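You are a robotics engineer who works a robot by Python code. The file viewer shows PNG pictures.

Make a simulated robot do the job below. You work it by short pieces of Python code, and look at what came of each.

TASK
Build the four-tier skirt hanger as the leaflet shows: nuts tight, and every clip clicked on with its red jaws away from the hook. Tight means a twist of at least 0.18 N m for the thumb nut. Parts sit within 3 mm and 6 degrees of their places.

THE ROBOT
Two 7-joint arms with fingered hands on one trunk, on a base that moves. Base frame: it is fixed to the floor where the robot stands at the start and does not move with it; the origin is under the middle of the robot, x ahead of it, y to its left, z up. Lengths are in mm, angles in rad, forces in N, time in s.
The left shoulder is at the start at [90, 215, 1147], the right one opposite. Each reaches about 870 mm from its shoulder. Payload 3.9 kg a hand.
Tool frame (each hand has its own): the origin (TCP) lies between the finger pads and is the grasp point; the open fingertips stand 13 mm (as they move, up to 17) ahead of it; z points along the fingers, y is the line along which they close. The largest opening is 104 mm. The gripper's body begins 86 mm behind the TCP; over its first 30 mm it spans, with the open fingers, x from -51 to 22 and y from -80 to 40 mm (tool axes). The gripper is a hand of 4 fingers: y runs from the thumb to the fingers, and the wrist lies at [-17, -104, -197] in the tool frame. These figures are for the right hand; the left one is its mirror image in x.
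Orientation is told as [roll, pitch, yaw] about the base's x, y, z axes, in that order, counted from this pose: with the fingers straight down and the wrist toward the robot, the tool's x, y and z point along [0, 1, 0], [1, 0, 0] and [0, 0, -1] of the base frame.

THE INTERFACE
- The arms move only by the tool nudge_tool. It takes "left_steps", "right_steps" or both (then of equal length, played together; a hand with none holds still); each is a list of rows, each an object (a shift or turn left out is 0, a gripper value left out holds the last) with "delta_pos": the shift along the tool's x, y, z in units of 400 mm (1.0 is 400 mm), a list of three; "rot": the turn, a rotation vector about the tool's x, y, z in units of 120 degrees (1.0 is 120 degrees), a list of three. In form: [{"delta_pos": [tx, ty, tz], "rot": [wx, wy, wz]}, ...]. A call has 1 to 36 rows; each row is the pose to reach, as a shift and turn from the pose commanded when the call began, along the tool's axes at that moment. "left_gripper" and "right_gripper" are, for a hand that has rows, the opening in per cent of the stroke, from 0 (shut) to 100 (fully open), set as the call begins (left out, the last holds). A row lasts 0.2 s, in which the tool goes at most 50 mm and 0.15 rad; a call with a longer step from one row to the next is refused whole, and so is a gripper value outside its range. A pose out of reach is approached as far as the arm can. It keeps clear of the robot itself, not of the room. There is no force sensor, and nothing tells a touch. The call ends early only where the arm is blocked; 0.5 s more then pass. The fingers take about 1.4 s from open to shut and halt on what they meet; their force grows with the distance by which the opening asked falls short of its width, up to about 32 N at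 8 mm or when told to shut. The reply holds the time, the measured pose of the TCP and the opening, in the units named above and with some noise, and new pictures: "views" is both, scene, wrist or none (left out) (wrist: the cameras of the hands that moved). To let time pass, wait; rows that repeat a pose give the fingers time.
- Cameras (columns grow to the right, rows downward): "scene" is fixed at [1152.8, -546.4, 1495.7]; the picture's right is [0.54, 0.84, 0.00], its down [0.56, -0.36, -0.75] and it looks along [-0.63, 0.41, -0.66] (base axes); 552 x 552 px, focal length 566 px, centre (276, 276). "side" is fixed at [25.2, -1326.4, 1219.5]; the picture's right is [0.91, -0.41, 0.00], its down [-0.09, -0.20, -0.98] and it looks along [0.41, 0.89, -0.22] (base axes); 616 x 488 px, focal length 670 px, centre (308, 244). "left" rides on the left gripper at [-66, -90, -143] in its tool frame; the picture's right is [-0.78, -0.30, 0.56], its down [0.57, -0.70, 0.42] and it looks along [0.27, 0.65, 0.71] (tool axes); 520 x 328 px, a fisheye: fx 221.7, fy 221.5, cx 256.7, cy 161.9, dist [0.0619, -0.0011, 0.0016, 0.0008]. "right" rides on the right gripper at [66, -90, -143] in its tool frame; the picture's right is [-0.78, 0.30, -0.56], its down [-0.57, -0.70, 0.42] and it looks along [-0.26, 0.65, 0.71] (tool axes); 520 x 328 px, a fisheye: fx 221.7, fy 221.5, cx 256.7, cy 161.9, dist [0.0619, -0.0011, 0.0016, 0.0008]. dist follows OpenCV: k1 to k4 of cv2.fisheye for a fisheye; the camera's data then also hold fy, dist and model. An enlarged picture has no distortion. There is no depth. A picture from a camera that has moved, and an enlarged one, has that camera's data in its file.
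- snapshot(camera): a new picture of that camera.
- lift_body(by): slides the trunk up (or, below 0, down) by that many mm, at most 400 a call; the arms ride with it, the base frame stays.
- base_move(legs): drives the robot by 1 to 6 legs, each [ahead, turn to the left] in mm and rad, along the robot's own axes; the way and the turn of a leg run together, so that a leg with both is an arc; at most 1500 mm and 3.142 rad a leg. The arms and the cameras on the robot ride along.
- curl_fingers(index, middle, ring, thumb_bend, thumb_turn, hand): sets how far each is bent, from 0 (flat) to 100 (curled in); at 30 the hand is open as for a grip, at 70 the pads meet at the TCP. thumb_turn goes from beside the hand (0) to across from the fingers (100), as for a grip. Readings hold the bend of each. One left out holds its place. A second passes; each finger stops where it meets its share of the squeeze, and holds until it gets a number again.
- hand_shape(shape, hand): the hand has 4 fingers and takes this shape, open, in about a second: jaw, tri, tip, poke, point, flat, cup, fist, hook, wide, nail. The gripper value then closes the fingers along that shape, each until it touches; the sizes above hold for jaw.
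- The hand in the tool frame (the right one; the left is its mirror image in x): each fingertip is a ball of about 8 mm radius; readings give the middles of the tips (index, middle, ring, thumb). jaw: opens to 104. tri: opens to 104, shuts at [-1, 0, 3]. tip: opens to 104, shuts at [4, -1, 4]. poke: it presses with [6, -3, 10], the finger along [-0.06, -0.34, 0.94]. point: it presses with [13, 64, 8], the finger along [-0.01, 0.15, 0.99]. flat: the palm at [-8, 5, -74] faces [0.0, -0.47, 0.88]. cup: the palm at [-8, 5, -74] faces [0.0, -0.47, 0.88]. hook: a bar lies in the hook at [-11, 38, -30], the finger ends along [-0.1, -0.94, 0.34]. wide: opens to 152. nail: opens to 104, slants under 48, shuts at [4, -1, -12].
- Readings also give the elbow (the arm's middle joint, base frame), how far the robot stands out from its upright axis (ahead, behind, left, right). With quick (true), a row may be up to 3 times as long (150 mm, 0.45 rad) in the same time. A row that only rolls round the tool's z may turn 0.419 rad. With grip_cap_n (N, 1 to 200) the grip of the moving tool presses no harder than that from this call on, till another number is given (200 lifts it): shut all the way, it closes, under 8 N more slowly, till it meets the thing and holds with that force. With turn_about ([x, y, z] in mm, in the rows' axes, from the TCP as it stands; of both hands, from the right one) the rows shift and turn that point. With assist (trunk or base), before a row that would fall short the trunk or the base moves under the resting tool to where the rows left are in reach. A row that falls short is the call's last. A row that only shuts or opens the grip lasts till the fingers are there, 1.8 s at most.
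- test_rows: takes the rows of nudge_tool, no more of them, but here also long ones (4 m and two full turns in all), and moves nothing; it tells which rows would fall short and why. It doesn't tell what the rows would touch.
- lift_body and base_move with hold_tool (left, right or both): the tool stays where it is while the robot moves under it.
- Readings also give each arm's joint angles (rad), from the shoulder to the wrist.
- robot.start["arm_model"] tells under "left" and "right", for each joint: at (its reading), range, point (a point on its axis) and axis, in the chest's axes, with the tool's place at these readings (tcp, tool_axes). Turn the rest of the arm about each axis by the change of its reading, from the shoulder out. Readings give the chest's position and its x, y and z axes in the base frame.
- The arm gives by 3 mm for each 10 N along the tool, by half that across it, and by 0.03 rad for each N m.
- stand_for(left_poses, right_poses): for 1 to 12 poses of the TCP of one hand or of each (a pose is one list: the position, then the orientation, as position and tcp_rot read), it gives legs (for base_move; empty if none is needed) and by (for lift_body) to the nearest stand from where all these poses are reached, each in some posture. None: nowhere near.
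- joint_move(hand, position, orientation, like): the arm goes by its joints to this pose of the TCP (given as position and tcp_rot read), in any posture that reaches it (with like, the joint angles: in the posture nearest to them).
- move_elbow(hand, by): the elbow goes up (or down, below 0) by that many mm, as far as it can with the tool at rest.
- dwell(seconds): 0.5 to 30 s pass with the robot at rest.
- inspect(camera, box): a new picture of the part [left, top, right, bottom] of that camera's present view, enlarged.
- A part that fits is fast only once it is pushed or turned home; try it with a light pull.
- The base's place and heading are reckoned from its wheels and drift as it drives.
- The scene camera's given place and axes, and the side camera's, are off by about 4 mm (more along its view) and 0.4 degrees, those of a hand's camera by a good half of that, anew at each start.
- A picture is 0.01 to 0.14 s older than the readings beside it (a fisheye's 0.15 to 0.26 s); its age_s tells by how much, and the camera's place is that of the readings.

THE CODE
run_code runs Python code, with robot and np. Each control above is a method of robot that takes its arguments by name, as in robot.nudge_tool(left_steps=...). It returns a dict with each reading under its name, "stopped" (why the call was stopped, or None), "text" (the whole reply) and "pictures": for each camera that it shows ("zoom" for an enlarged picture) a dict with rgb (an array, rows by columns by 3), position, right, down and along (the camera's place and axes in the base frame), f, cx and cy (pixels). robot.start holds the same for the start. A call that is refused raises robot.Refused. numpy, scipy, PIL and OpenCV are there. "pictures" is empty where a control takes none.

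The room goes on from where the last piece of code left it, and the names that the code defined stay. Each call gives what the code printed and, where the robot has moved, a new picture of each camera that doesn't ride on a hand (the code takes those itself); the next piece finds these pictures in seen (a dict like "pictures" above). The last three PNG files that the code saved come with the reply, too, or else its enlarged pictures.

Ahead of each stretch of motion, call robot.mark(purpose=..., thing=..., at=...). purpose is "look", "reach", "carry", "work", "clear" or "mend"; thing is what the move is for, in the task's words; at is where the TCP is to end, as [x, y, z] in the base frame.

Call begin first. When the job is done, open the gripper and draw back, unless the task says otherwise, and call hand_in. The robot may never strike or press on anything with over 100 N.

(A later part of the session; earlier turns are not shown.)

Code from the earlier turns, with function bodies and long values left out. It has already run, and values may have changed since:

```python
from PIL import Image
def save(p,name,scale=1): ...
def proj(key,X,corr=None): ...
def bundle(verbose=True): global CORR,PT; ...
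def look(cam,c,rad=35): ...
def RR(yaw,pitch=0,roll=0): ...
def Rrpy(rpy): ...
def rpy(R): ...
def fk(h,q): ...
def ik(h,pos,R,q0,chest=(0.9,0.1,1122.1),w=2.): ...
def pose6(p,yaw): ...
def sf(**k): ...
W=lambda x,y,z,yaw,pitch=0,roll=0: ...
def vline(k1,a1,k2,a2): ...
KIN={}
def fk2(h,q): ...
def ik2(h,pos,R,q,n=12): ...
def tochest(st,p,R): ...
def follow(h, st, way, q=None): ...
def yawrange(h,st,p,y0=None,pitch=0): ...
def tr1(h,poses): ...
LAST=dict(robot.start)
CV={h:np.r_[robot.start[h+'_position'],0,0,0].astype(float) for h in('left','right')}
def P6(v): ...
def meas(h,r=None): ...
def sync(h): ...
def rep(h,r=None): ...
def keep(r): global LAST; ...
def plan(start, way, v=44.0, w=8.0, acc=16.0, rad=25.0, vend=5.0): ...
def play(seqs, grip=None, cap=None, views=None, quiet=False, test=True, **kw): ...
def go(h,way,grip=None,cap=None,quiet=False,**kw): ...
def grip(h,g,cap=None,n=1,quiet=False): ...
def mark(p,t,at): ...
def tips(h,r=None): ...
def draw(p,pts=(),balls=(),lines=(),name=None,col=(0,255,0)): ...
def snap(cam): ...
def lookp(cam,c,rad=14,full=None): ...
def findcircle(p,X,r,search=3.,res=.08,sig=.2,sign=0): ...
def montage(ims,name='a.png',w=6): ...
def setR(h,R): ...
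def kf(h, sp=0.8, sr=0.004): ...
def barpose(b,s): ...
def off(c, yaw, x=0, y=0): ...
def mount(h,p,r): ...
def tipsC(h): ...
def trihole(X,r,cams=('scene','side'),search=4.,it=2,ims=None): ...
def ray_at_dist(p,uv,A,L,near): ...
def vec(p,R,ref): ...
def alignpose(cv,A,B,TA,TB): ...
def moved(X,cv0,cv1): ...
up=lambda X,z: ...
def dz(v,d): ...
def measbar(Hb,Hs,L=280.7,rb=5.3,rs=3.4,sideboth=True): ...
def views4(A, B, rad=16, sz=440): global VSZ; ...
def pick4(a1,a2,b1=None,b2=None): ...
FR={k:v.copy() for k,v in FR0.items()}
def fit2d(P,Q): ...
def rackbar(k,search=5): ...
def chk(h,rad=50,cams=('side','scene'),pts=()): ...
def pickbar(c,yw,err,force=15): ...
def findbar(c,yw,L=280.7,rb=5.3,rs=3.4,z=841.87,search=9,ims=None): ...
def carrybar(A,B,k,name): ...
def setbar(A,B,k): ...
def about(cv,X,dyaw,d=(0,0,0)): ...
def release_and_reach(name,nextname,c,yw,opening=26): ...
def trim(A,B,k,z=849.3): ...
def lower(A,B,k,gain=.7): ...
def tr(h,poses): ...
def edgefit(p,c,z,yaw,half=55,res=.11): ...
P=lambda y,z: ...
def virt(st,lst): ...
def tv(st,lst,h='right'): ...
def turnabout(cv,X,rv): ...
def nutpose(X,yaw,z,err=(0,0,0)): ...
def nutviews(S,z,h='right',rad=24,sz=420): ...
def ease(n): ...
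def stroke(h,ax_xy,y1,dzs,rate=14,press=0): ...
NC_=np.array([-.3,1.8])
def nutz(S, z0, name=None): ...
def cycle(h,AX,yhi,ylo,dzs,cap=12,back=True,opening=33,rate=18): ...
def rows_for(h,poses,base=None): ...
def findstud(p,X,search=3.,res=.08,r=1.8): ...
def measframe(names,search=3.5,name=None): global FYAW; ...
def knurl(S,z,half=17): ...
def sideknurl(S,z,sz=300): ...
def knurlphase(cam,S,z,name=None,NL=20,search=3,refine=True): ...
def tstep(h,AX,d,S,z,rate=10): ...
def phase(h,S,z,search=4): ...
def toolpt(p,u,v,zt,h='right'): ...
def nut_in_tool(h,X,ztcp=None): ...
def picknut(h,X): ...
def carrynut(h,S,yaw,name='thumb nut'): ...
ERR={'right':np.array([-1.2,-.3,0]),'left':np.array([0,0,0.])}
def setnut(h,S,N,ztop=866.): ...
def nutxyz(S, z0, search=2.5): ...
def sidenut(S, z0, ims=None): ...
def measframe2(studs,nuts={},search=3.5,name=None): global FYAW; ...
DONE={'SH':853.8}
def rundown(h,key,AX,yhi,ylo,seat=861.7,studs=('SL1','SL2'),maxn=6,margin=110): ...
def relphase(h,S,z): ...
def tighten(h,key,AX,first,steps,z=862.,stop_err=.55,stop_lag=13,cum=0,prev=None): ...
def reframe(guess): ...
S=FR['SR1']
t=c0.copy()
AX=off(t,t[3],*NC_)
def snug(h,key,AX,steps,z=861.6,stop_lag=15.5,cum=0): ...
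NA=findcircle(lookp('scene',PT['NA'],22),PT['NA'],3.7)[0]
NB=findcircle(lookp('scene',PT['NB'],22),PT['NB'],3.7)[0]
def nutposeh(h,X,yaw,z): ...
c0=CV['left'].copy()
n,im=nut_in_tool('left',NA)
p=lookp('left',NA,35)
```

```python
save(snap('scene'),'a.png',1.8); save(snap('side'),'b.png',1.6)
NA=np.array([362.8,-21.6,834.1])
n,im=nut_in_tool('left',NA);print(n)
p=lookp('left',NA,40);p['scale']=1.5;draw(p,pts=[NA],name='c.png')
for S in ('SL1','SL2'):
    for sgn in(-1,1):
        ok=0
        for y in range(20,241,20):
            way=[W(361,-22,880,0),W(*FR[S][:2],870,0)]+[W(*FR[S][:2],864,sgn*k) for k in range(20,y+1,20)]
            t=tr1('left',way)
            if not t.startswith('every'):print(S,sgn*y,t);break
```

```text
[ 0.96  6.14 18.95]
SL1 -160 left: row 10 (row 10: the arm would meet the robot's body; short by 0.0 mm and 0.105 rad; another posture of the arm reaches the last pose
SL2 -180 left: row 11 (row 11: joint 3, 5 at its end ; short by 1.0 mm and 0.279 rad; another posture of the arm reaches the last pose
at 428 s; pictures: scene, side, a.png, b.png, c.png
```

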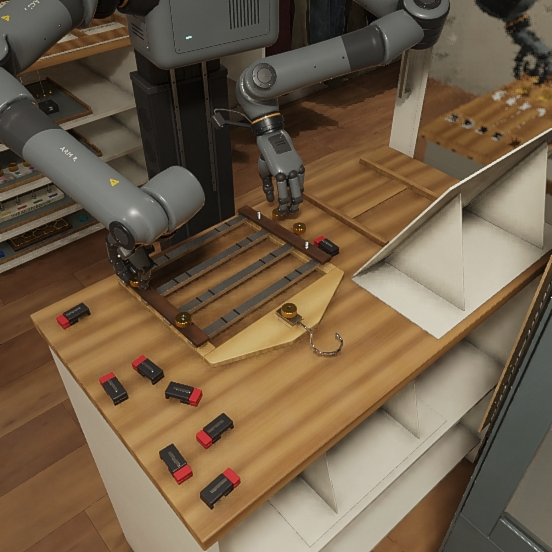

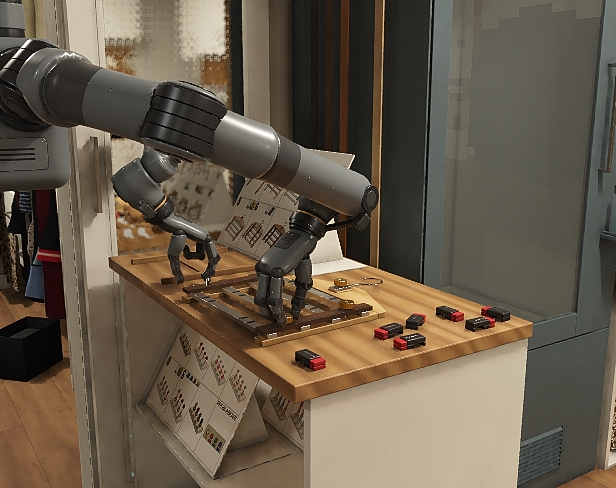

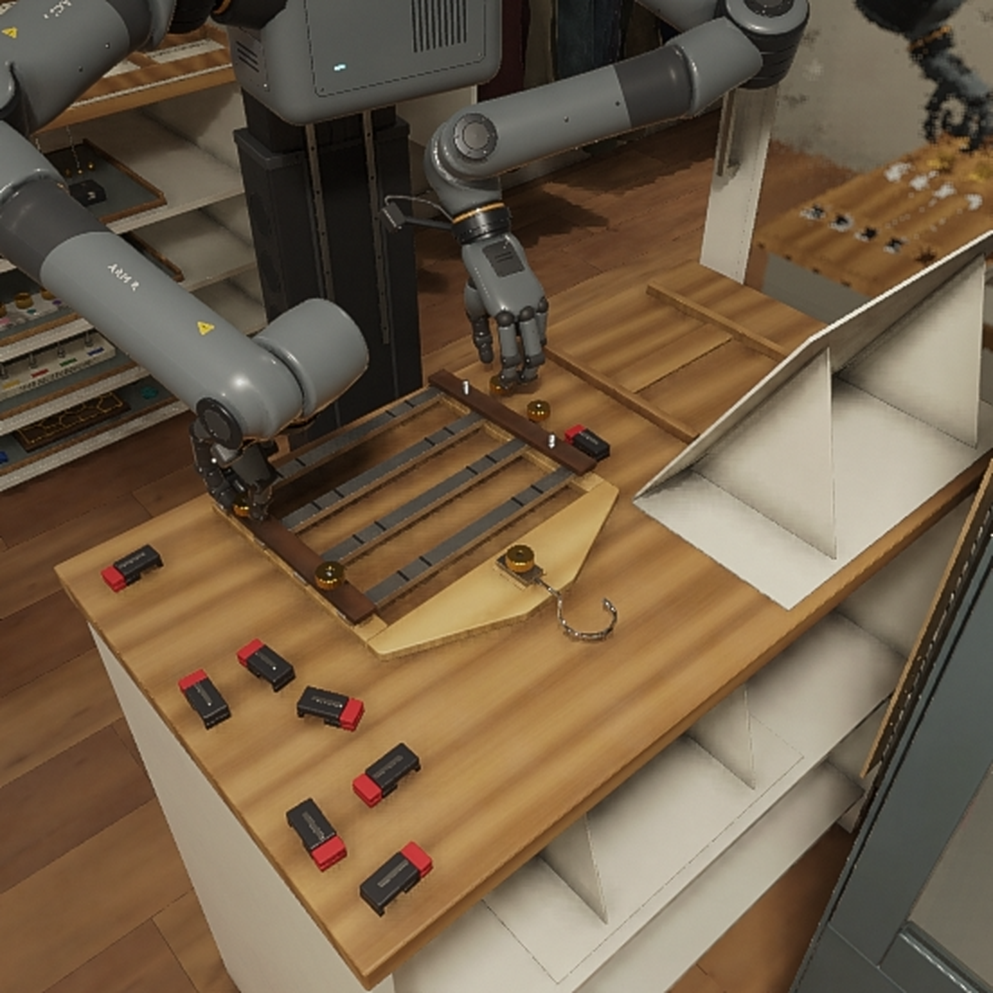

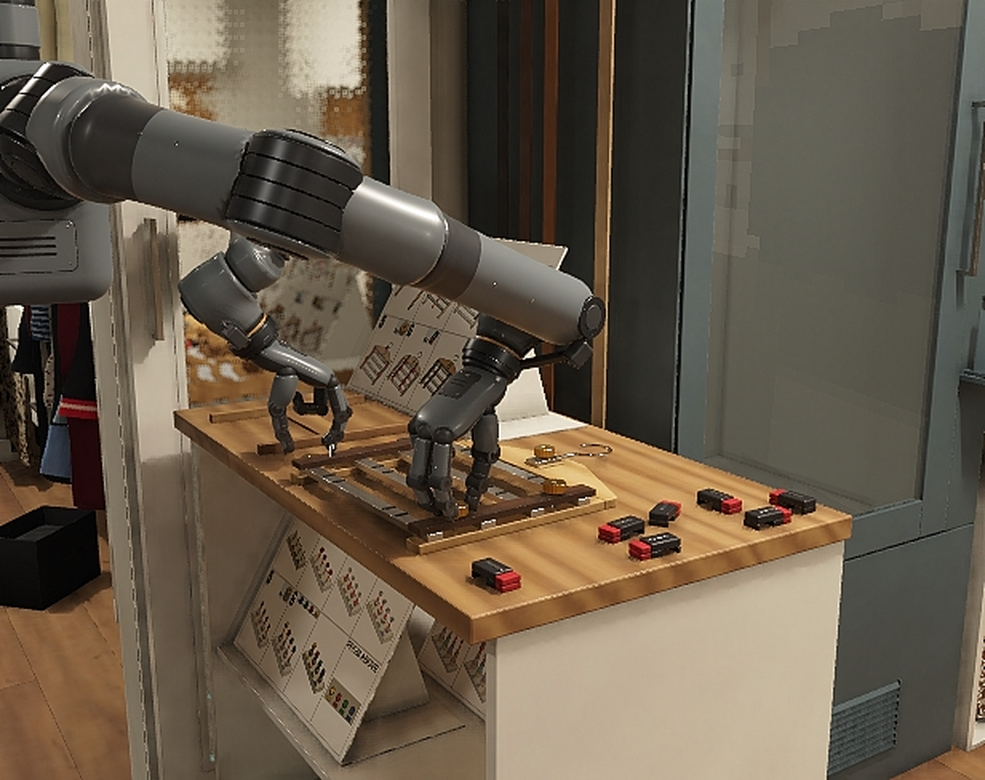

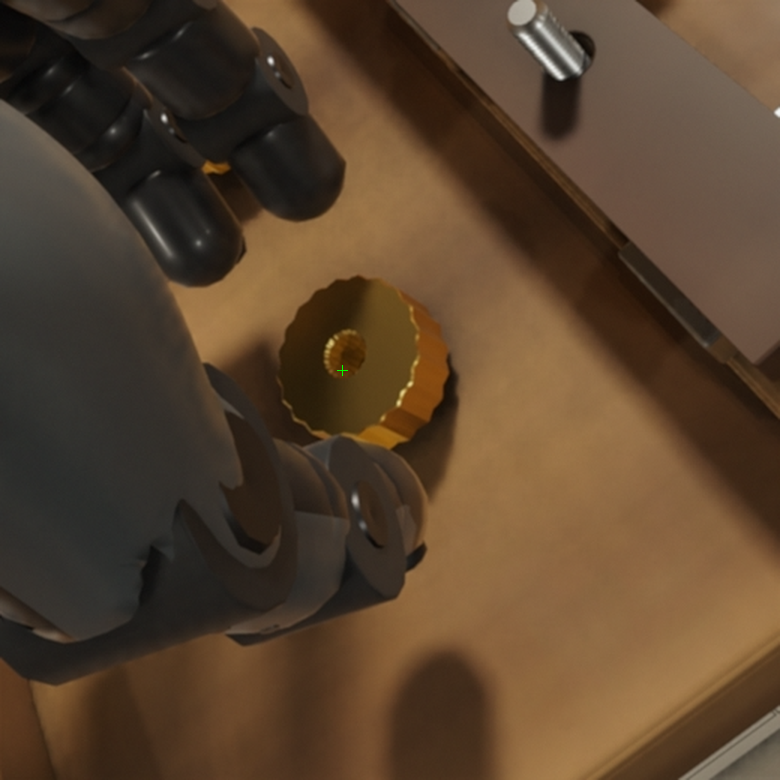

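```python
q=np.array(LAST['left_joint angles']);print(q,KIN['left']['rg'])
st=(0,0,0,LAST['chest position'][2]-1122);print(st)
for S in('SL1','SL2'):
  for rng in (range(0,241,30),range(0,-161,-30)):
    way=[(361,-22,880,0)]+[(*FR[S][:2],864,y) for y in rng]
    for w,o in zip(way,follow('left',st,way,q)):print(S,w[3],o[:4],np.round(o[4],2))
```

```text
[ 1.16  0.61 -1.52  2.15 -2.64  1.58 -1.3 ] [[-1.15  2.97]
 [-0.4   2.57]
 [-2.57  2.57]
 [ 0.03  2.51]
 [-2.86  2.86]
 [-2.01  2.01]
 [-3.    3.  ]]
(0, 0, 0, 106.40000000000009)
SL1 0 (0, 4, np.float64(0.38), array([ 378.,  251., 1271.])) [ 1.63  0.53 -1.79  2.14 -2.35  1.39 -1.  ]
SL1 0 (0, 4, np.float64(0.6), array([ 377.,  181., 1282.])) [ 1.74  0.32 -1.85  1.92 -2.24  1.29 -0.95]
SL1 30 (0, 6, np.float64(0.55), array([ 368.,  136., 1277.])) [ 1.77  0.16 -1.85  1.71 -1.93  1.45 -0.62]
SL1 60 (0, 2, np.float64(0.46), array([ 360.,  110., 1267.])) [ 1.77  0.06 -1.88  1.47 -1.61  1.55 -0.35]
SL1 90 (0, 6, np.float64(0.4), array([ 359.,  105., 1250.])) [ 1.73  0.02 -1.91  1.26 -1.34  1.61 -0.09]
SL1 120 (0, 6, np.float64(0.38), array([ 364.,  120., 1231.])) [ 1.65  0.05 -1.91  1.13 -1.11  1.63  0.21]
SL1 150 (0, 6, np.float64(0.45), array([ 372.,  154., 1213.])) [ 1.55  0.15 -1.86  1.11 -0.96  1.55  0.56]
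SL1 180 (0, 6, np.float64(0.63), array([ 377.,  206., 1198.])) [ 1.45  0.31 -1.78  1.21 -0.89  1.37  0.95]
SL1 210 (0, 3, np.float64(0.87), array([ 371.,  265., 1185.])) [ 1.34  0.5  -1.7   1.39 -0.93  1.1   1.37]
SL1 240 (0, 3, np.float64(0.9), array([ 358.,  315., 1185.])) [ 1.28  0.66 -1.67  1.6  -1.05  0.77  1.86]
SL1 0 (0, 4, np.float64(0.38), array([ 378.,  251., 1271.])) [ 1.63  0.53 -1.79  2.14 -2.35  1.39 -1.  ]
SL1 0 (0, 4, np.float64(0.6), array([ 377.,  181., 1282.])) [ 1.74  0.32 -1.85  1.92 -2.24  1.29 -0.95]
SL1 -30 (0, 5, np.float64(0.44), array([ 374.,  212., 1312.])) [ 1.81  0.44 -1.94  2.03 -2.42  0.92 -1.26]
SL1 -60 (0, 5, np.float64(0.46), array([ 372.,  258., 1310.])) [ 1.76  0.59 -1.96  1.99 -2.41  0.49 -1.84]
SL1 -90 (0, 3, np.float64(0.29), array([ 353.,  175., 1369.])) [ 2.06  0.36 -2.28  1.81 -2.23 -0.15 -2.14]
SL1 -120 (0, 3, np.float64(0.21), array([ 340.,  122., 1369.])) [ 2.13  0.18 -2.35  1.63 -2.52 -0.56 -2.15]
SL1 -150 (0, 5, np.float64(0.14), array([ 329.,   82., 1351.])) [ 2.13  0.03 -2.37  1.45 -2.73 -0.89 -2.31]
SL2 0 (0, 4, np.float64(0.38), array([ 378.,  251., 1271.])) [ 1.63  0.53 -1.79  2.14 -2.35  1.39 -1.  ]
SL2 0 (0, 5, np.float64(0.64), array([ 380.,  235., 1272.])) [ 1.65  0.48 -1.83  1.66 -2.22  1.07 -1.31]
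SL2 30 (0, 6, np.float64(0.66), array([ 380.,  189., 1259.])) [ 1.65  0.32 -1.82  1.47 -2.03  1.35 -0.98]
SL2 60 (0, 6, np.float64(0.47), array([ 373.,  148., 1244.])) [ 1.65  0.17 -1.84  1.19 -1.76  1.53 -0.7 ]
SL2 90 (0, 6, np.float64(0.33), array([ 363.,  121., 1220.])) [ 1.61  0.05 -1.86  0.87 -1.51  1.68 -0.46]
SL2 120 (0, 6, np.float64(0.21), array([ 352.,  104., 1190.])) [ 1.52 -0.04 -1.85  0.55 -1.3   1.8  -0.21]
SL2 150 (0, 6, np.float64(0.16), array([ 345.,  102., 1167.])) [ 1.44 -0.08 -1.8   0.32 -1.13  1.85  0.11]
SL2 180 (0, 6, np.float64(0.29), array([ 360.,  146., 1164.])) [ 1.39  0.08 -1.72  0.46 -0.94  1.71  0.58]
SL2 210 (0, 6, np.float64(0.59), array([ 370.,  217., 1166.])) [ 1.32  0.32 -1.62  0.79 -0.87  1.42  1.06]
SL2 240 (0, 2, np.float64(0.94), array([ 362.,  284., 1164.])) [ 1.24  0.54 -1.54  1.11 -0.92  1.06  1.54]
SL2 0 (0, 4, np.float64(0.38), array([ 378.,  251., 1271.])) [ 1.63  0.53 -1.79  2.14 -2.35  1.39 -1.  ]
SL2 0 (0, 5, np.float64(0.64), array([ 380.,  235., 1272.])) [ 1.65  0.48 -1.83  1.66 -2.22  1.07 -1.31]
SL2 -30 (0, 5, np.float64(0.62), array([ 373.,  276., 1279.])) [ 1.64  0.62 -1.87  1.71 -2.24  0.67 -1.79]
SL2 -60 (20, 7, np.float64(0.05), array([ 367.,  305., 1263.])) [ 1.56  0.71 -1.93  1.57 -1.52  0.3  -2.95]
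SL2 -90 (280, 7, np.float64(0.05), array([ 327.,  317., 1104.])) [ 0.95  0.57 -1.11  1.25 -1.47  0.96 -2.95]
SL2 -120 (286, 7, np.float64(0.05), array([ 339.,  231., 1092.])) [ 1.    0.26 -0.91  0.7  -1.48  1.39 -2.95]
SL2 -150 (256, 7, np.float64(0.05), array([ 326.,   72., 1159.])) [ 1.35 -0.21 -1.09  0.08 -1.45  1.7  -2.95]
at 428 s; pictures: none, as the robot has not moved
```

```python
h='left'
t=CV[h].copy();t[0]+=.8;t[2]=834.3
mark('reach','thumb nut',t)
go(h,[(dz(t,9),5),(t,5)],rad=2,vend=3,quiet=True);grip(h,0,cap=12)
print(nut_in_tool(h,NA)[0])
chk(h,35,pts=[NA])
p=lookp('left',NA,30);p['scale']=1.2;draw(p,pts=[NA],name='c.png')
```

```text
left t 430.2 meas [360.9  -22.6  835.1   -0.29  -0.17  -0.23] err [-0.94 -0.72  0.8  -0.29 -0.17 -0.23] open 21.3 stopped None
   tips [[-7.7, 18.2, 3.2], [11.5, 14.2, 3.3], [30.1, -7.1, -53.4], [0.3, -20.9, 3.4]] bend [63.0, 64.0, 95.0, 60.0, 100.0] q [1.138, 0.602, -1.555, 2.108, -2.681, 1.543, -1.295] elbow [348.6, 309.3, 1139.7] chest [1.1, -1.1, 1228.4]
[0.34 2.08 0.6 ]
at 430 s; pictures: scene, side, a.png, b.png, c.png
```

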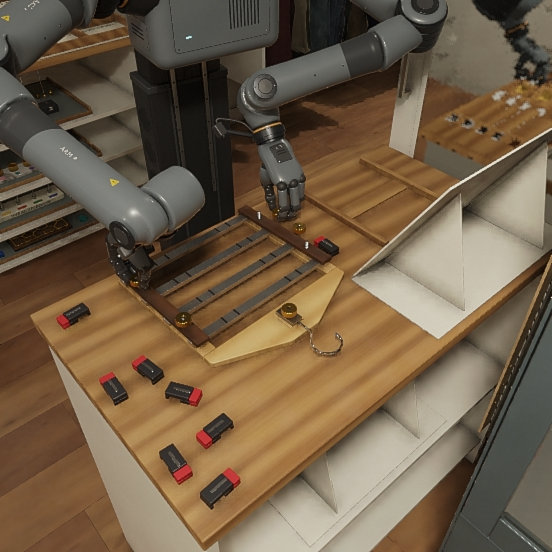

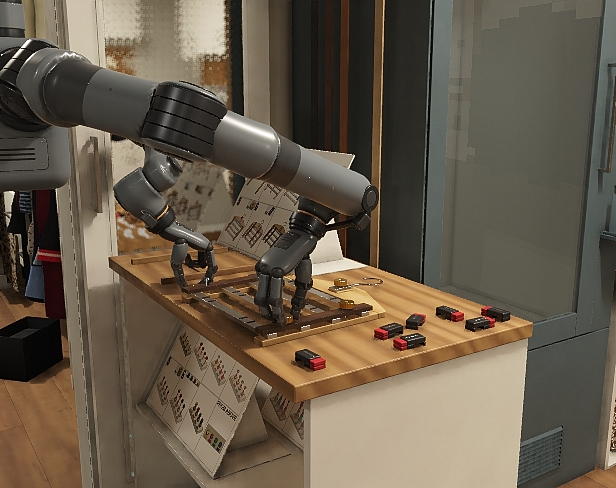

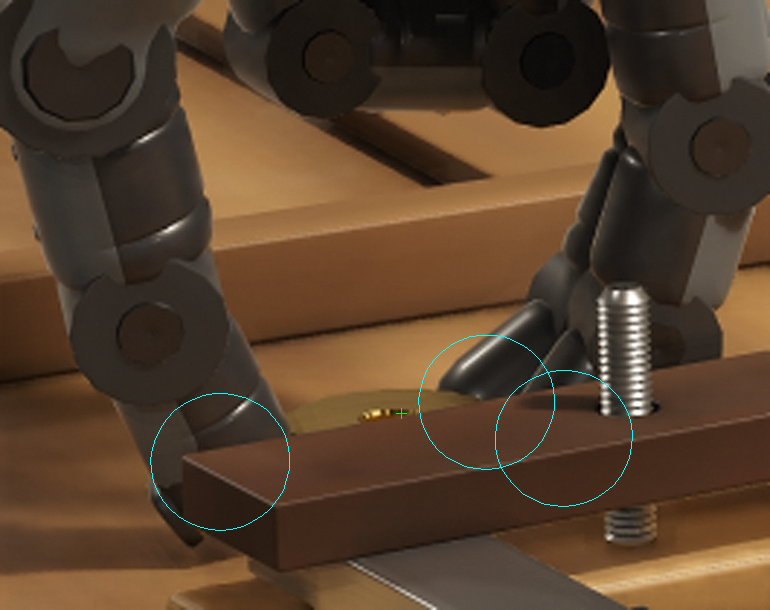

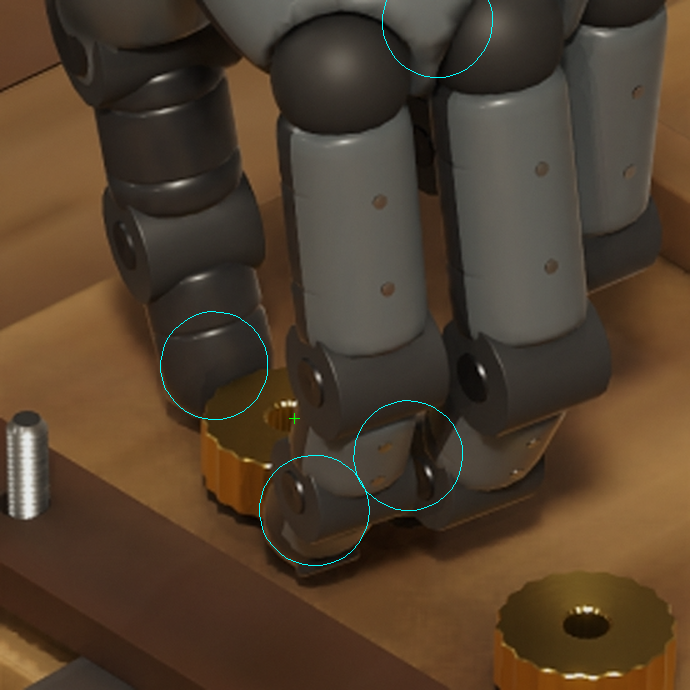

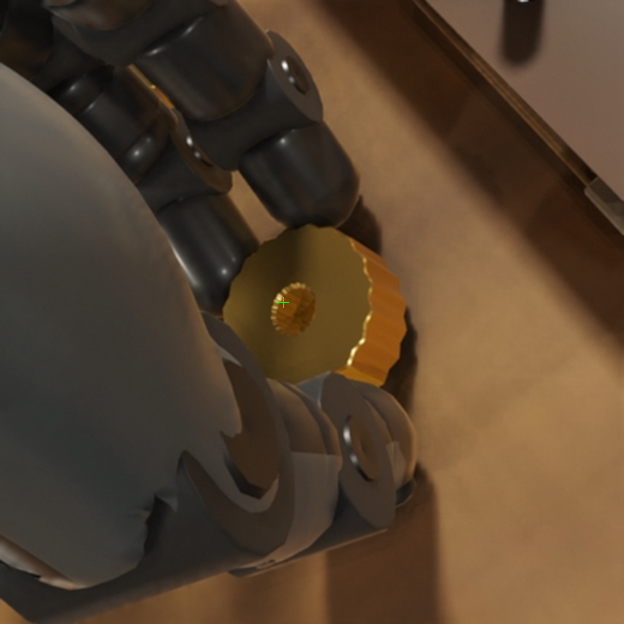

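```python
measframe2(('SL1','SL2'),{'SH':853.8,'SR2':861.7})
S=FR['SL1'].copy();print(S)
carrynut('left',S,215)
print(nut_in_tool('left',up(S,CV['left'][2]))[0])
```

```text
frame yaw 10.59 moved [ 0.07 -0.01] [ 0.08 -0.02] resid 0.11
[374.9  -75.07 861.83]
left t 437.7 meas [373.7  -74.7  879.9  214.93   0.06  -0.23] err [-2.5  -0.91  0.57 -0.07  0.06 -0.23] open 18.2 stopped None
   tips [[-8.7, 15.7, 3.0], [11.0, 13.8, 4.6], [29.8, -4.8, -65.6], [-0.3, -18.6, 2.9]] bend [64.0, 65.0, 100.0, 62.0, 100.0] q [1.22, 0.538, -1.506, 1.44, -1.101, 1.173, 1.531] elbow [360.8, 285.4, 1160.0] chest [1.2, -1.2, 1228.1]
[-0.19  2.72  0.28]
at 438 s; pictures: scene, side, a.png
```

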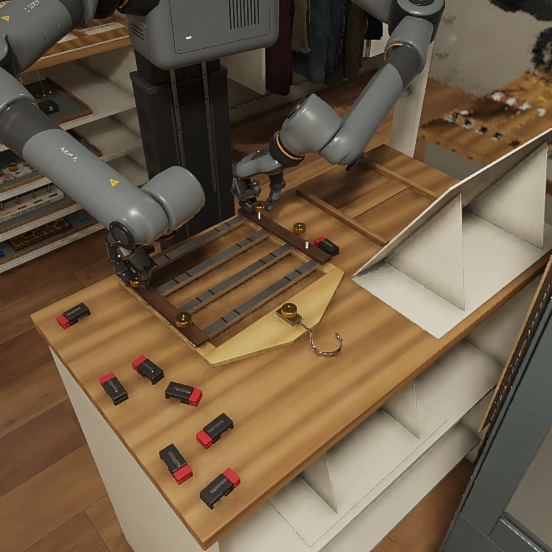

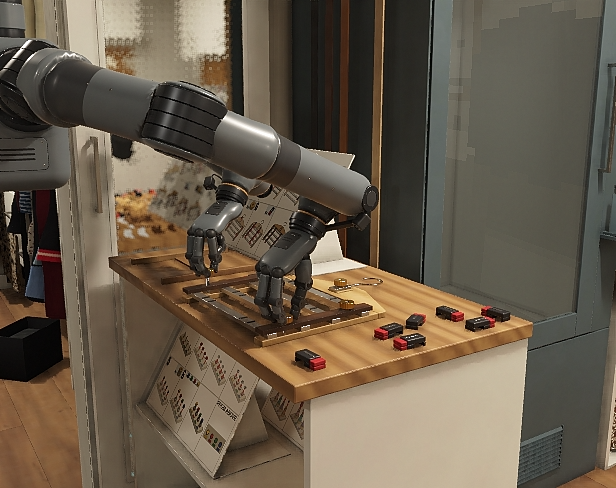

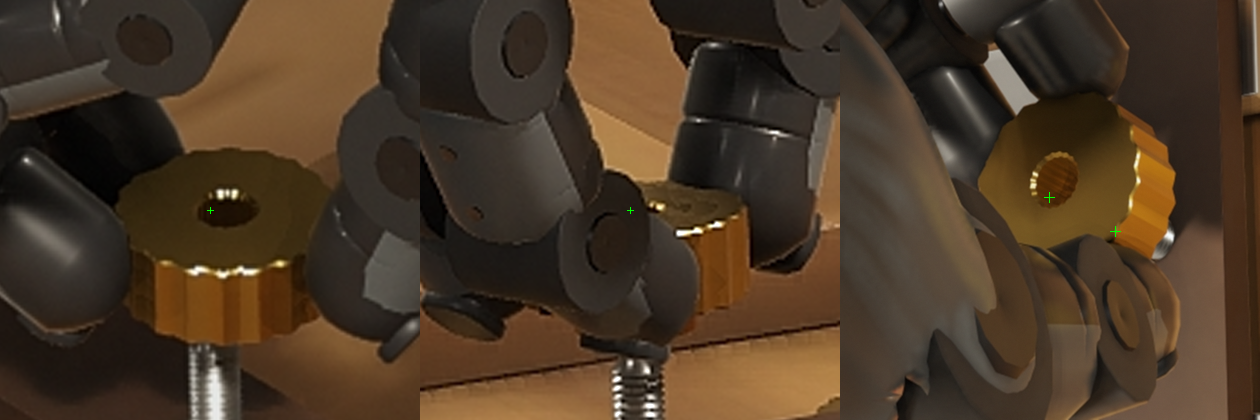

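```python
N=pick4((228,208),(637,208));print(N-S)
print('stud px',proj('v0scene',S),proj('v0side',S)+[420,0])
print(sidenut(S,879.))
```

```text
A [376.04 -73.39 878.78] [0.28 0.28]
[ 1.14  1.68 16.95]
stud px [212.89 333.6 ] [634.98 355.31]
(np.float64(879.15), np.float64(0.2))
at 438 s; pictures: 1796_zoom.png
```

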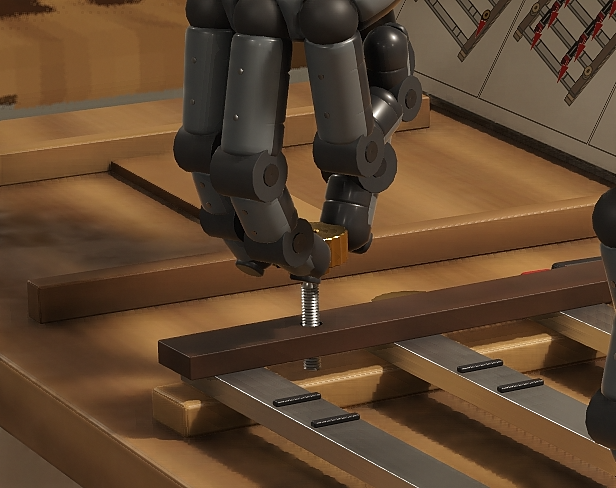

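```python
mark('carry','thumb nut',up(S,866))
setnut('left',S,N)
```

```text
off [ 1.14  1.68 16.95]
left t 439.1 meas [373.6  -77.4  867.   214.93   0.06  -0.23] err [-1.58 -2.09  0.45 -0.07  0.06 -0.23] open 18.2 stopped None
   tips [[-8.7, 15.7, 3.0], [11.0, 13.8, 4.6], [29.8, -4.8, -65.6], [-0.3, -18.6, 2.9]] bend [64.0, 65.0, 100.0, 62.0, 100.0] q [1.204, 0.52, -1.517, 1.417, -1.108, 1.161, 1.515] elbow [358.1, 279.1, 1155.5] chest [1.2, -1.1, 1228.1]
at 439 s; pictures: scene, side, a.png
```

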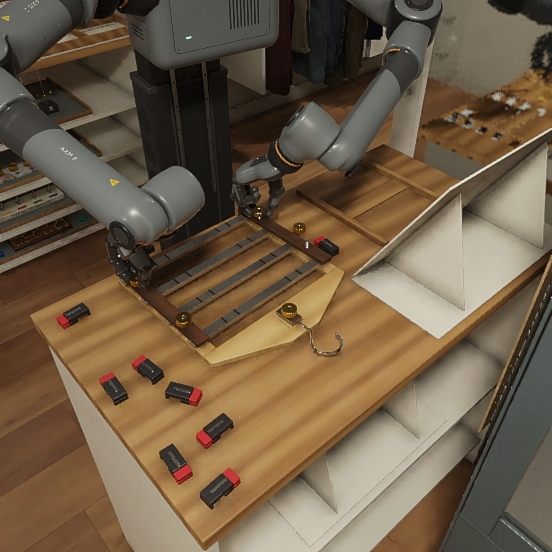

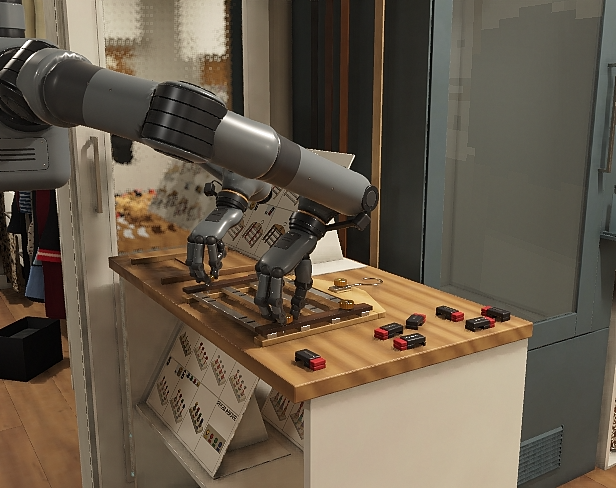

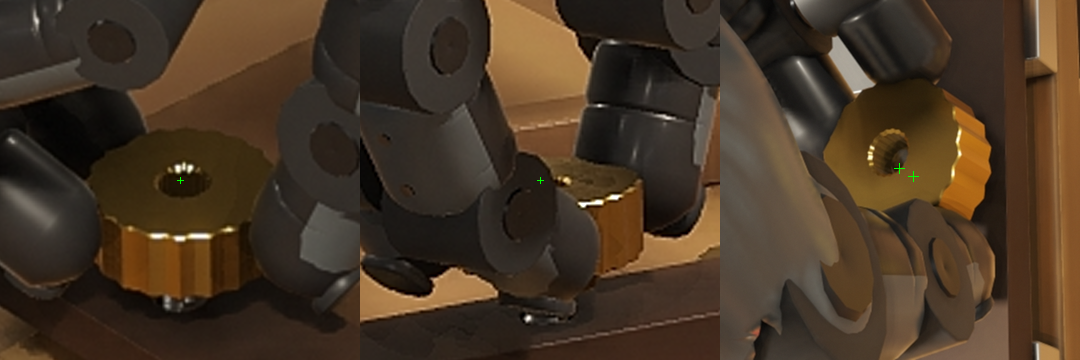

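```python
h='left';NCL=np.array([-.2,-.5]);ERR['left']=np.array([-.6,0,0])
AX=off(CV[h],CV[h][3],*NCL);print(AX,S)
mark('work','thumb nut',up(S,862))
play({h:stroke(h,AX,-10,-1.0,rate=16)})
measframe2(('SL2',),{'SH':853.8,'SR2':861.7});print(sidenut(FR['SL1'],865.5),nutz(FR['SL1'],865.5))
nutviews(FR['SL1'],865.4,h,sz=360)
```

```text
[375.48 -74.86] [374.9  -75.07 861.83]
left t 442.8 meas [374.2  -74.4  865.5  -10.2   -0.17   0.06] err [-1.8   0.35 -0.05 -0.2  -0.17  0.06] open 18.3 stopped None
   tips [[-8.7, 15.7, 3.0], [11.0, 13.8, 4.6], [29.8, -4.8, -65.6], [1.0, -19.7, 3.4]] bend [64.0, 65.0, 100.0, 62.0, 100.0] q [1.906, 0.29, -1.957, 1.962, -2.238, 1.084, -0.942] elbow [364.3, 158.7, 1327.1] chest [1.1, -0.8, 1228.1]
frame yaw 10.44 moved [0.39 0.41] [-0.09  1.01] resid 0.16
(np.float64(865.0), np.float64(0.6)) [(np.float64(865.74), 0.91), (np.float64(865.07), -0.4)]
at 443 s; pictures: scene, side, a.png
```

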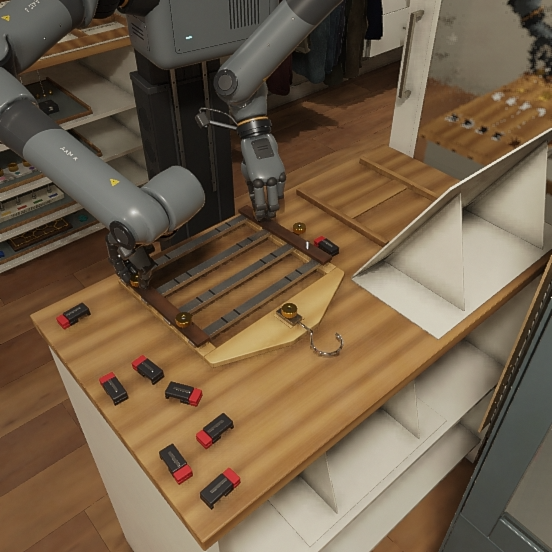

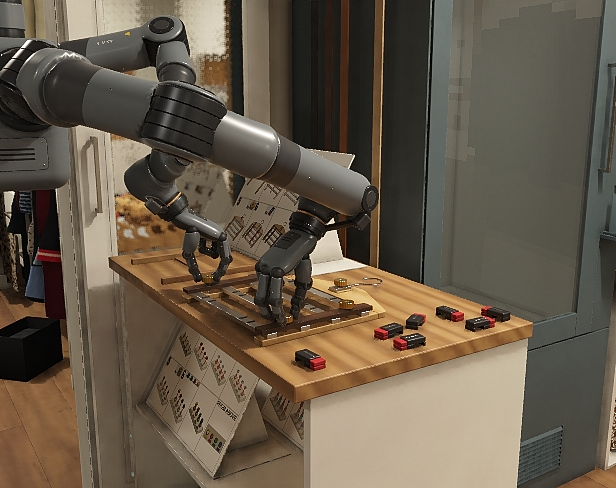

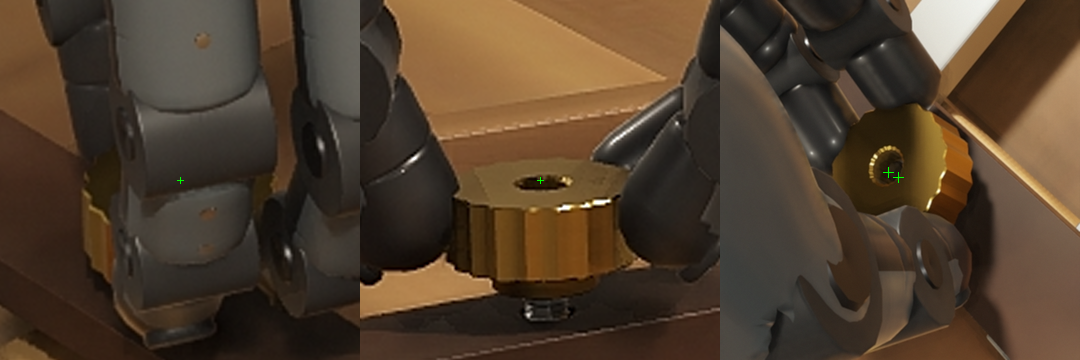

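```python
AX=np.array([375.6,-74.6])
play({h:[CV[h]]+stroke(h,AX,250,0,rate=22)},grip=34)
print(sidenut(FR['SL1'],865.),nutz(FR['SL1'],865.))
cycle(h,AX,250,-15,-.73,cap=11)
print(sidenut(FR['SL1'],864.3),nutz(FR['SL1'],864.3))
cycle(h,AX,250,-15,-.73,cap=11)
measframe2(('SL2',),{'SH':853.8,'SR2':861.7});print(sidenut(FR['SL1'],863.6),nutz(FR['SL1'],863.6),FR['SL1'])
nutviews(FR['SL1'],863.6,h,sz=360)
```

```text
left t 447.2 meas [373.6  -75.3  866.4  250.39   0.     0.06] err [-1.79 -0.33  0.85  0.39  0.    0.06] open 36.0 stopped None
   tips [[-9.6, 24.8, 3.0], [11.4, 25.1, 4.7], [30.3, -7.4, -53.8], [-0.3, -26.2, 3.0]] bend [57.0, 57.0, 95.0, 56.0, 100.0] q [1.176, 0.71, -1.545, 1.674, -1.271, 0.742, 2.135] elbow [344.9, 337.0, 1161.9] chest [1.2, -0.9, 1228.1]
(np.float64(862.6), np.float64(-1.8)) [(np.float64(865.1), -0.15), (np.float64(864.69), 0.08)]
stroke end err [-1.59  0.08 -0.42  0.1  -0.23  0.17] open 20.6 elbow [367.1, 163.2, 1327.9] q [1.913, 0.305, -1.97, 1.979, -2.278, 1.033, -0.984] t 456.7
(np.float64(864.6), np.float64(0.1)) [(np.float64(864.32), -0.12), (np.float64(863.82), 0.02)]
stroke end err [-1.39  0.08 -0.09 -0.47 -0.17  0.11] open 19.5 elbow [364.8, 166.1, 1329.9] q [1.911, 0.309, -1.97, 1.983, -2.286, 1.028, -0.986] t 466.2
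frame yaw 10.47 moved [0.06 0.07] [ 0.15 -0.04] resid 0.15
(np.float64(861.15), np.float64(-2.9)) [(np.float64(863.6), -0.23), (np.float64(863.17), -0.11)] [375.56 -74.06 861.83]
at 466 s; pictures: scene, side, a.png
```

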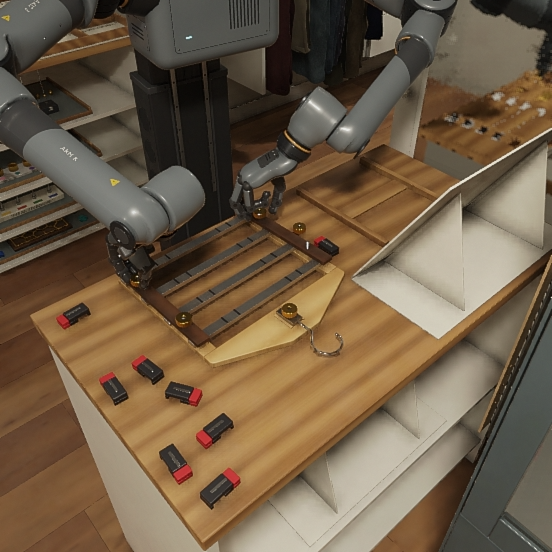

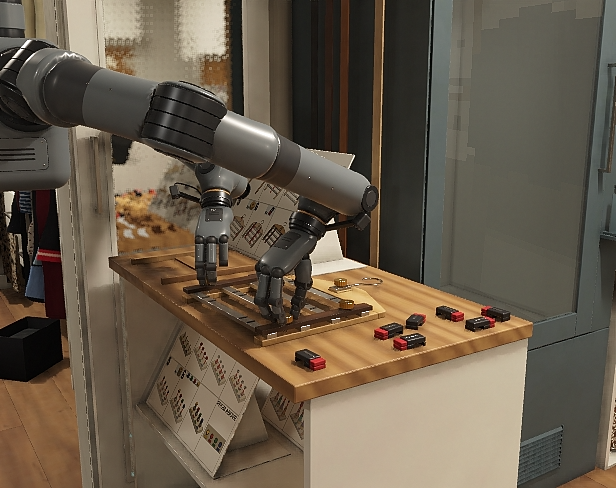

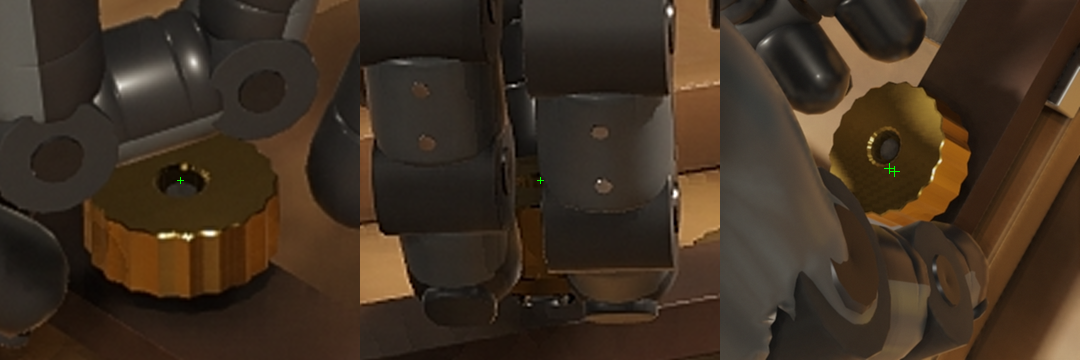

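```python
cycle(h,AX,250,-15,-.73,cap=11)
print(nutz(FR['SL1'],862.8))
cycle(h,AX,250,-15,-.73,cap=11,back=False)
measframe2(('SL2',),{'SH':853.8,'SR2':861.7});print(sidenut(FR['SL1'],862.2),FR['SL1'],CV[h])
nutviews(FR['SL1'],862.2,h,sz=360)
```

```text
stroke end err [-1.19  0.28  0.24  0.05  0.06 -0.17] open 18.5 elbow [366.9, 169.7, 1323.0] q [1.902, 0.325, -1.96, 1.984, -2.278, 1.033, -1.004] t 475.7
[(np.float64(862.78), -0.34), (np.float64(862.45), -0.14)]
stroke end err [ 0.91  0.08  0.77 -0.07 -0.06  0.17] open 17.1 elbow [369.6, 171.1, 1323.2] q [1.901, 0.321, -1.96, 1.983, -2.281, 1.038, -1.005] t 480.6
frame yaw 10.46 moved [ 0.44 -0.08] [ 0.41 -0.04] resid 0.22
(np.float64(862.25), np.float64(0.4)) [376.02 -74.09 861.83] [375.99 -74.78 862.63 -15.     0.     0.  ]
at 481 s; pictures: scene, side, a.png
```

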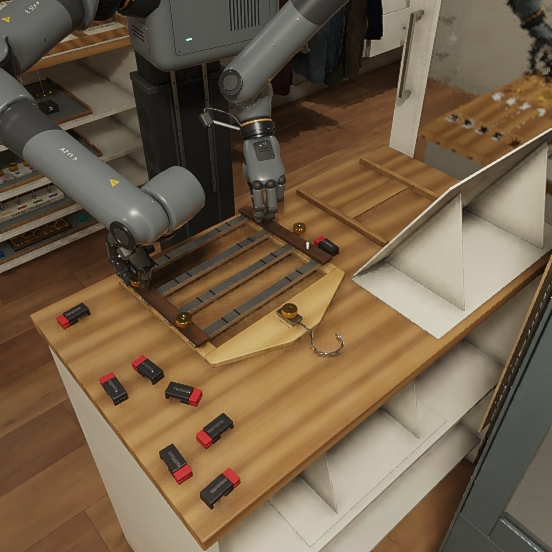

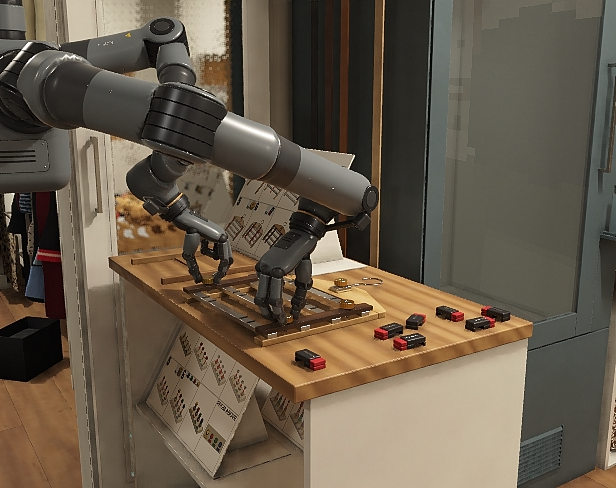

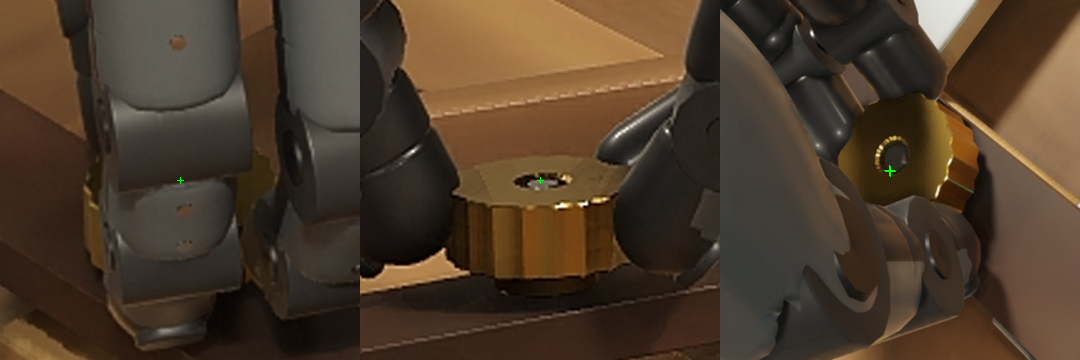

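```python
AX=np.array([376.0,-74.5])
s=stroke(h,AX,250,-.5,rate=22)
play({h:[CV[h]]+s},grip=34,quiet=True)
print(nutz(FR['SL1'],862.1))
grip(h,0,cap=25,quiet=True)
S=FR['SL1'].copy();print(phase(h,S,862.2),phase(h,S,862.2))
play({h:stroke(h,AX,106,-.35,rate=16)})
print(phase(h,S,861.8),phase(h,S,861.8))
pol,im=knurlphase(h,S,861.8);Image.fromarray(pol.astype(np.uint8)).save('b.png');Image.fromarray(np.array(im).astype(np.uint8)).save('c.png')
nutviews(FR['SL1'],861.8,h,sz=360)
```

```text
[(np.float64(862.21), -0.33), (np.float64(861.76), -0.32)]
(6.7, 0.33) (6.7, 0.33)
left t 489.5 meas [375.6  -74.4  862.2  105.65  -0.29   0.06] err [-0.65 -0.04  0.42 -0.35 -0.29  0.06] open 15.2 stopped None
   tips [[-8.6, 16.7, 3.6], [10.8, 14.0, 3.5], [30.9, -5.2, -63.8], [0.0, -18.1, 1.3]] bend [64.0, 66.0, 100.0, 62.0, 100.0] q [1.513, 0.068, -1.705, 1.173, -1.463, 1.789, 0.089] elbow [366.6, 133.9, 1194.5] chest [0.6, -0.8, 1224.7]
(4.5, 0.21) (4.6, 0.21)
at 489 s; pictures: scene, side, b.png, c.png, a.png
```

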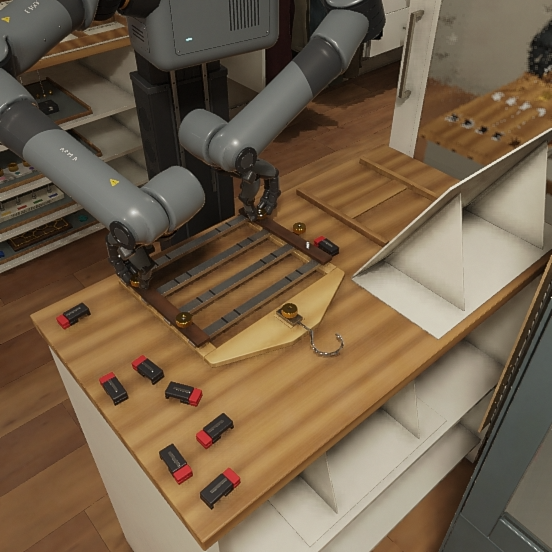

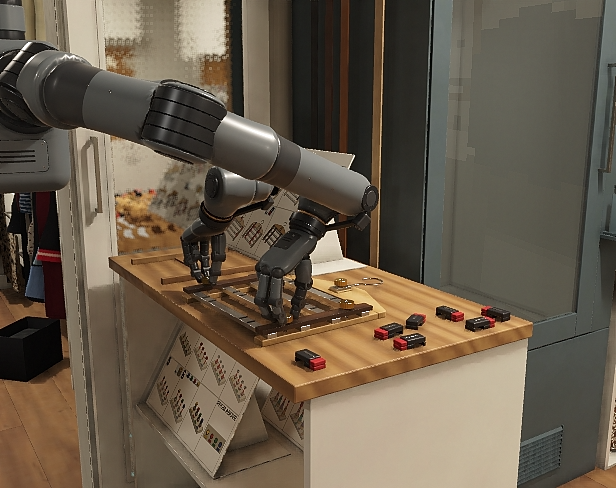

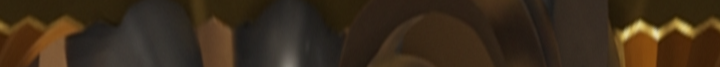

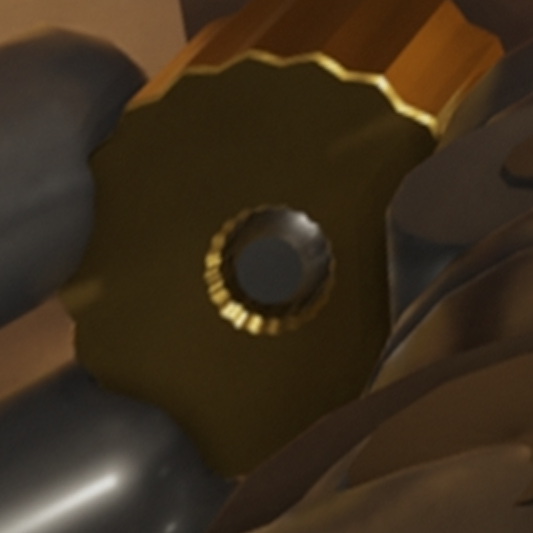

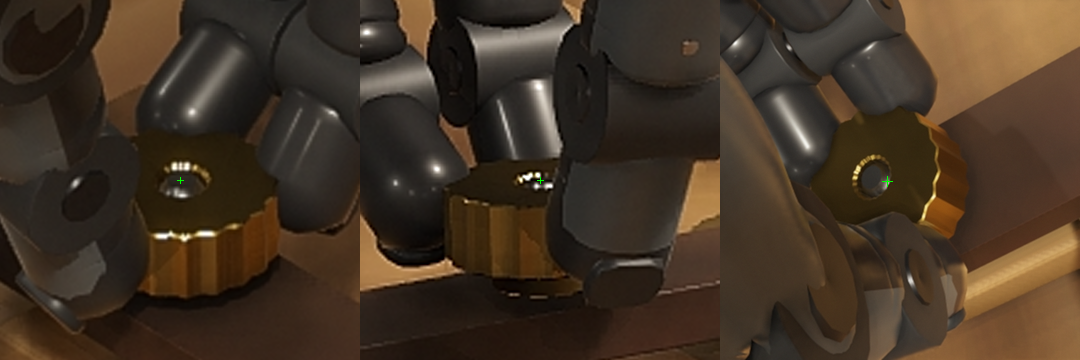

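```python
def snug2(h,key,AX,z=861.6,stop_lag=15.,cum=0,ymin=-15,maxn=10,big=14):
    S=FR[key];p0,a=phase(h,S,z);print('start phase',p0,a,'err',meas(h)-CV[h])
    for i in range(maxn):
        d=big if cum<2.5 else float(np.clip(stop_lag+1.5-cum,4,9))
        if CV[h][3]-d<ymin:print('end of range');break
        play({h:stroke(h,AX,CV[h][3]-d,-d/720,rate=9)},quiet=True)
        p1,a=phase(h,S,z);tn=(p0-p1-d/2+9)%18-9+d/2;p0=p1;cum+=d-tn;e=meas(h)-CV[h]
        print('yaw',round(CV[h][3]),'d',round(d,1),'amp',a,'nut',round(tn,1),'lag',round(cum,1),'err',e,'open',LAST[h+'_opening'],'tips',[LAST[h+'_fingertips'][i] for i in(0,1,3)])
        if cum>stop_lag:break
    return cum
lag=snug2(h,'SL1',AX,maxn=9)
measframe2(('SL2',),{'SH':853.8,'SR2':861.7});print(sidenut(FR['SL1'],861.7),FR['SL1'],CV[h])
nutviews(FR['SL1'],861.7,h,sz=360)
```

```text
start phase 4.6 0.21 err [-0.65 -0.04  0.42 -0.35 -0.29  0.06]
yaw 92 d 14 amp 0.24 nut 11.0 lag 3.0 err [-1.07  0.13  0.44  0.13 -0.23  0.  ] open 15.2 tips [[-8.6, 16.7, 3.6], [10.8, 14.0, 3.5], [-0.2, -18.2, 1.5]]
yaw 83 d 9.0 amp 0.22 nut 7.9 lag 4.1 err [-0.88  0.57  0.65  0.02 -0.34 -0.06] open 15.2 tips [[-8.6, 16.7, 3.6], [10.8, 14.0, 3.5], [0.4, -18.5, 2.9]]
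yaw 74 d 9.0 amp 0.2 nut 7.5 lag 5.6 err [-1.28  1.12  0.86  0.2  -0.29  0.  ] open 15.2 tips [[-8.6, 16.7, 3.6], [10.8, 14.0, 3.5], [-0.3, -17.8, 2.4]]
yaw 65 d 9.0 amp 0.17 nut 8.7 lag 5.9 err [-1.27  1.16  0.78 -0.03  0.    0.06] open 15.2 tips [[-8.6, 16.7, 3.6], [10.8, 14.0, 3.5], [-0.3, -17.8, 2.4]]
yaw 56 d 9.0 amp 0.19 nut 8.7 lag 6.2 err [-1.16  1.    0.89  0.04 -0.23  0.  ] open 15.1 tips [[-8.6, 16.7, 3.6], [10.8, 14.0, 3.5], [1.0, -17.7, 1.3]]
yaw 47 d 9.0 amp 0.26 nut 10.7 lag 4.5 err [-1.24  1.04  0.8   0.27 -0.11  0.06] open 15.1 tips [[-8.6, 16.7, 3.6], [10.8, 14.0, 3.5], [1.0, -17.7, 1.3]]
yaw 38 d 9.0 amp 0.28 nut 9.1 lag 4.4 err [-1.42  0.98  0.81  0.1  -0.11 -0.11] open 15.1 tips [[-8.6, 16.7, 3.6], [10.7, 13.7, 3.9], [1.0, -17.7, 1.3]]
yaw 29 d 9.0 amp 0.25 nut 9.3 lag 4.1 err [-1.39  1.21  0.83  0.16 -0.29 -0.06] open 15.1 tips [[-8.6, 16.7, 3.6], [11.1, 14.3, 3.5], [0.2, -18.4, 2.8]]
yaw 20 d 9.0 amp 0.26 nut 8.7 lag 4.4 err [-1.35  1.54  0.84  0.4  -0.23  0.23] open 14.7 tips [[-8.6, 16.7, 3.6], [11.1, 14.3, 3.5], [0.2, -18.4, 2.8]]
frame yaw 10.25 moved [ 0.38 -0.06] [-0.3   0.78] resid 0.18
(np.float64(861.55), np.float64(-0.5)) [376.76 -73.24 861.83] [376.15 -74.74 861.66  20.     0.     0.  ]
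at 497 s; pictures: scene, side, a.png
```

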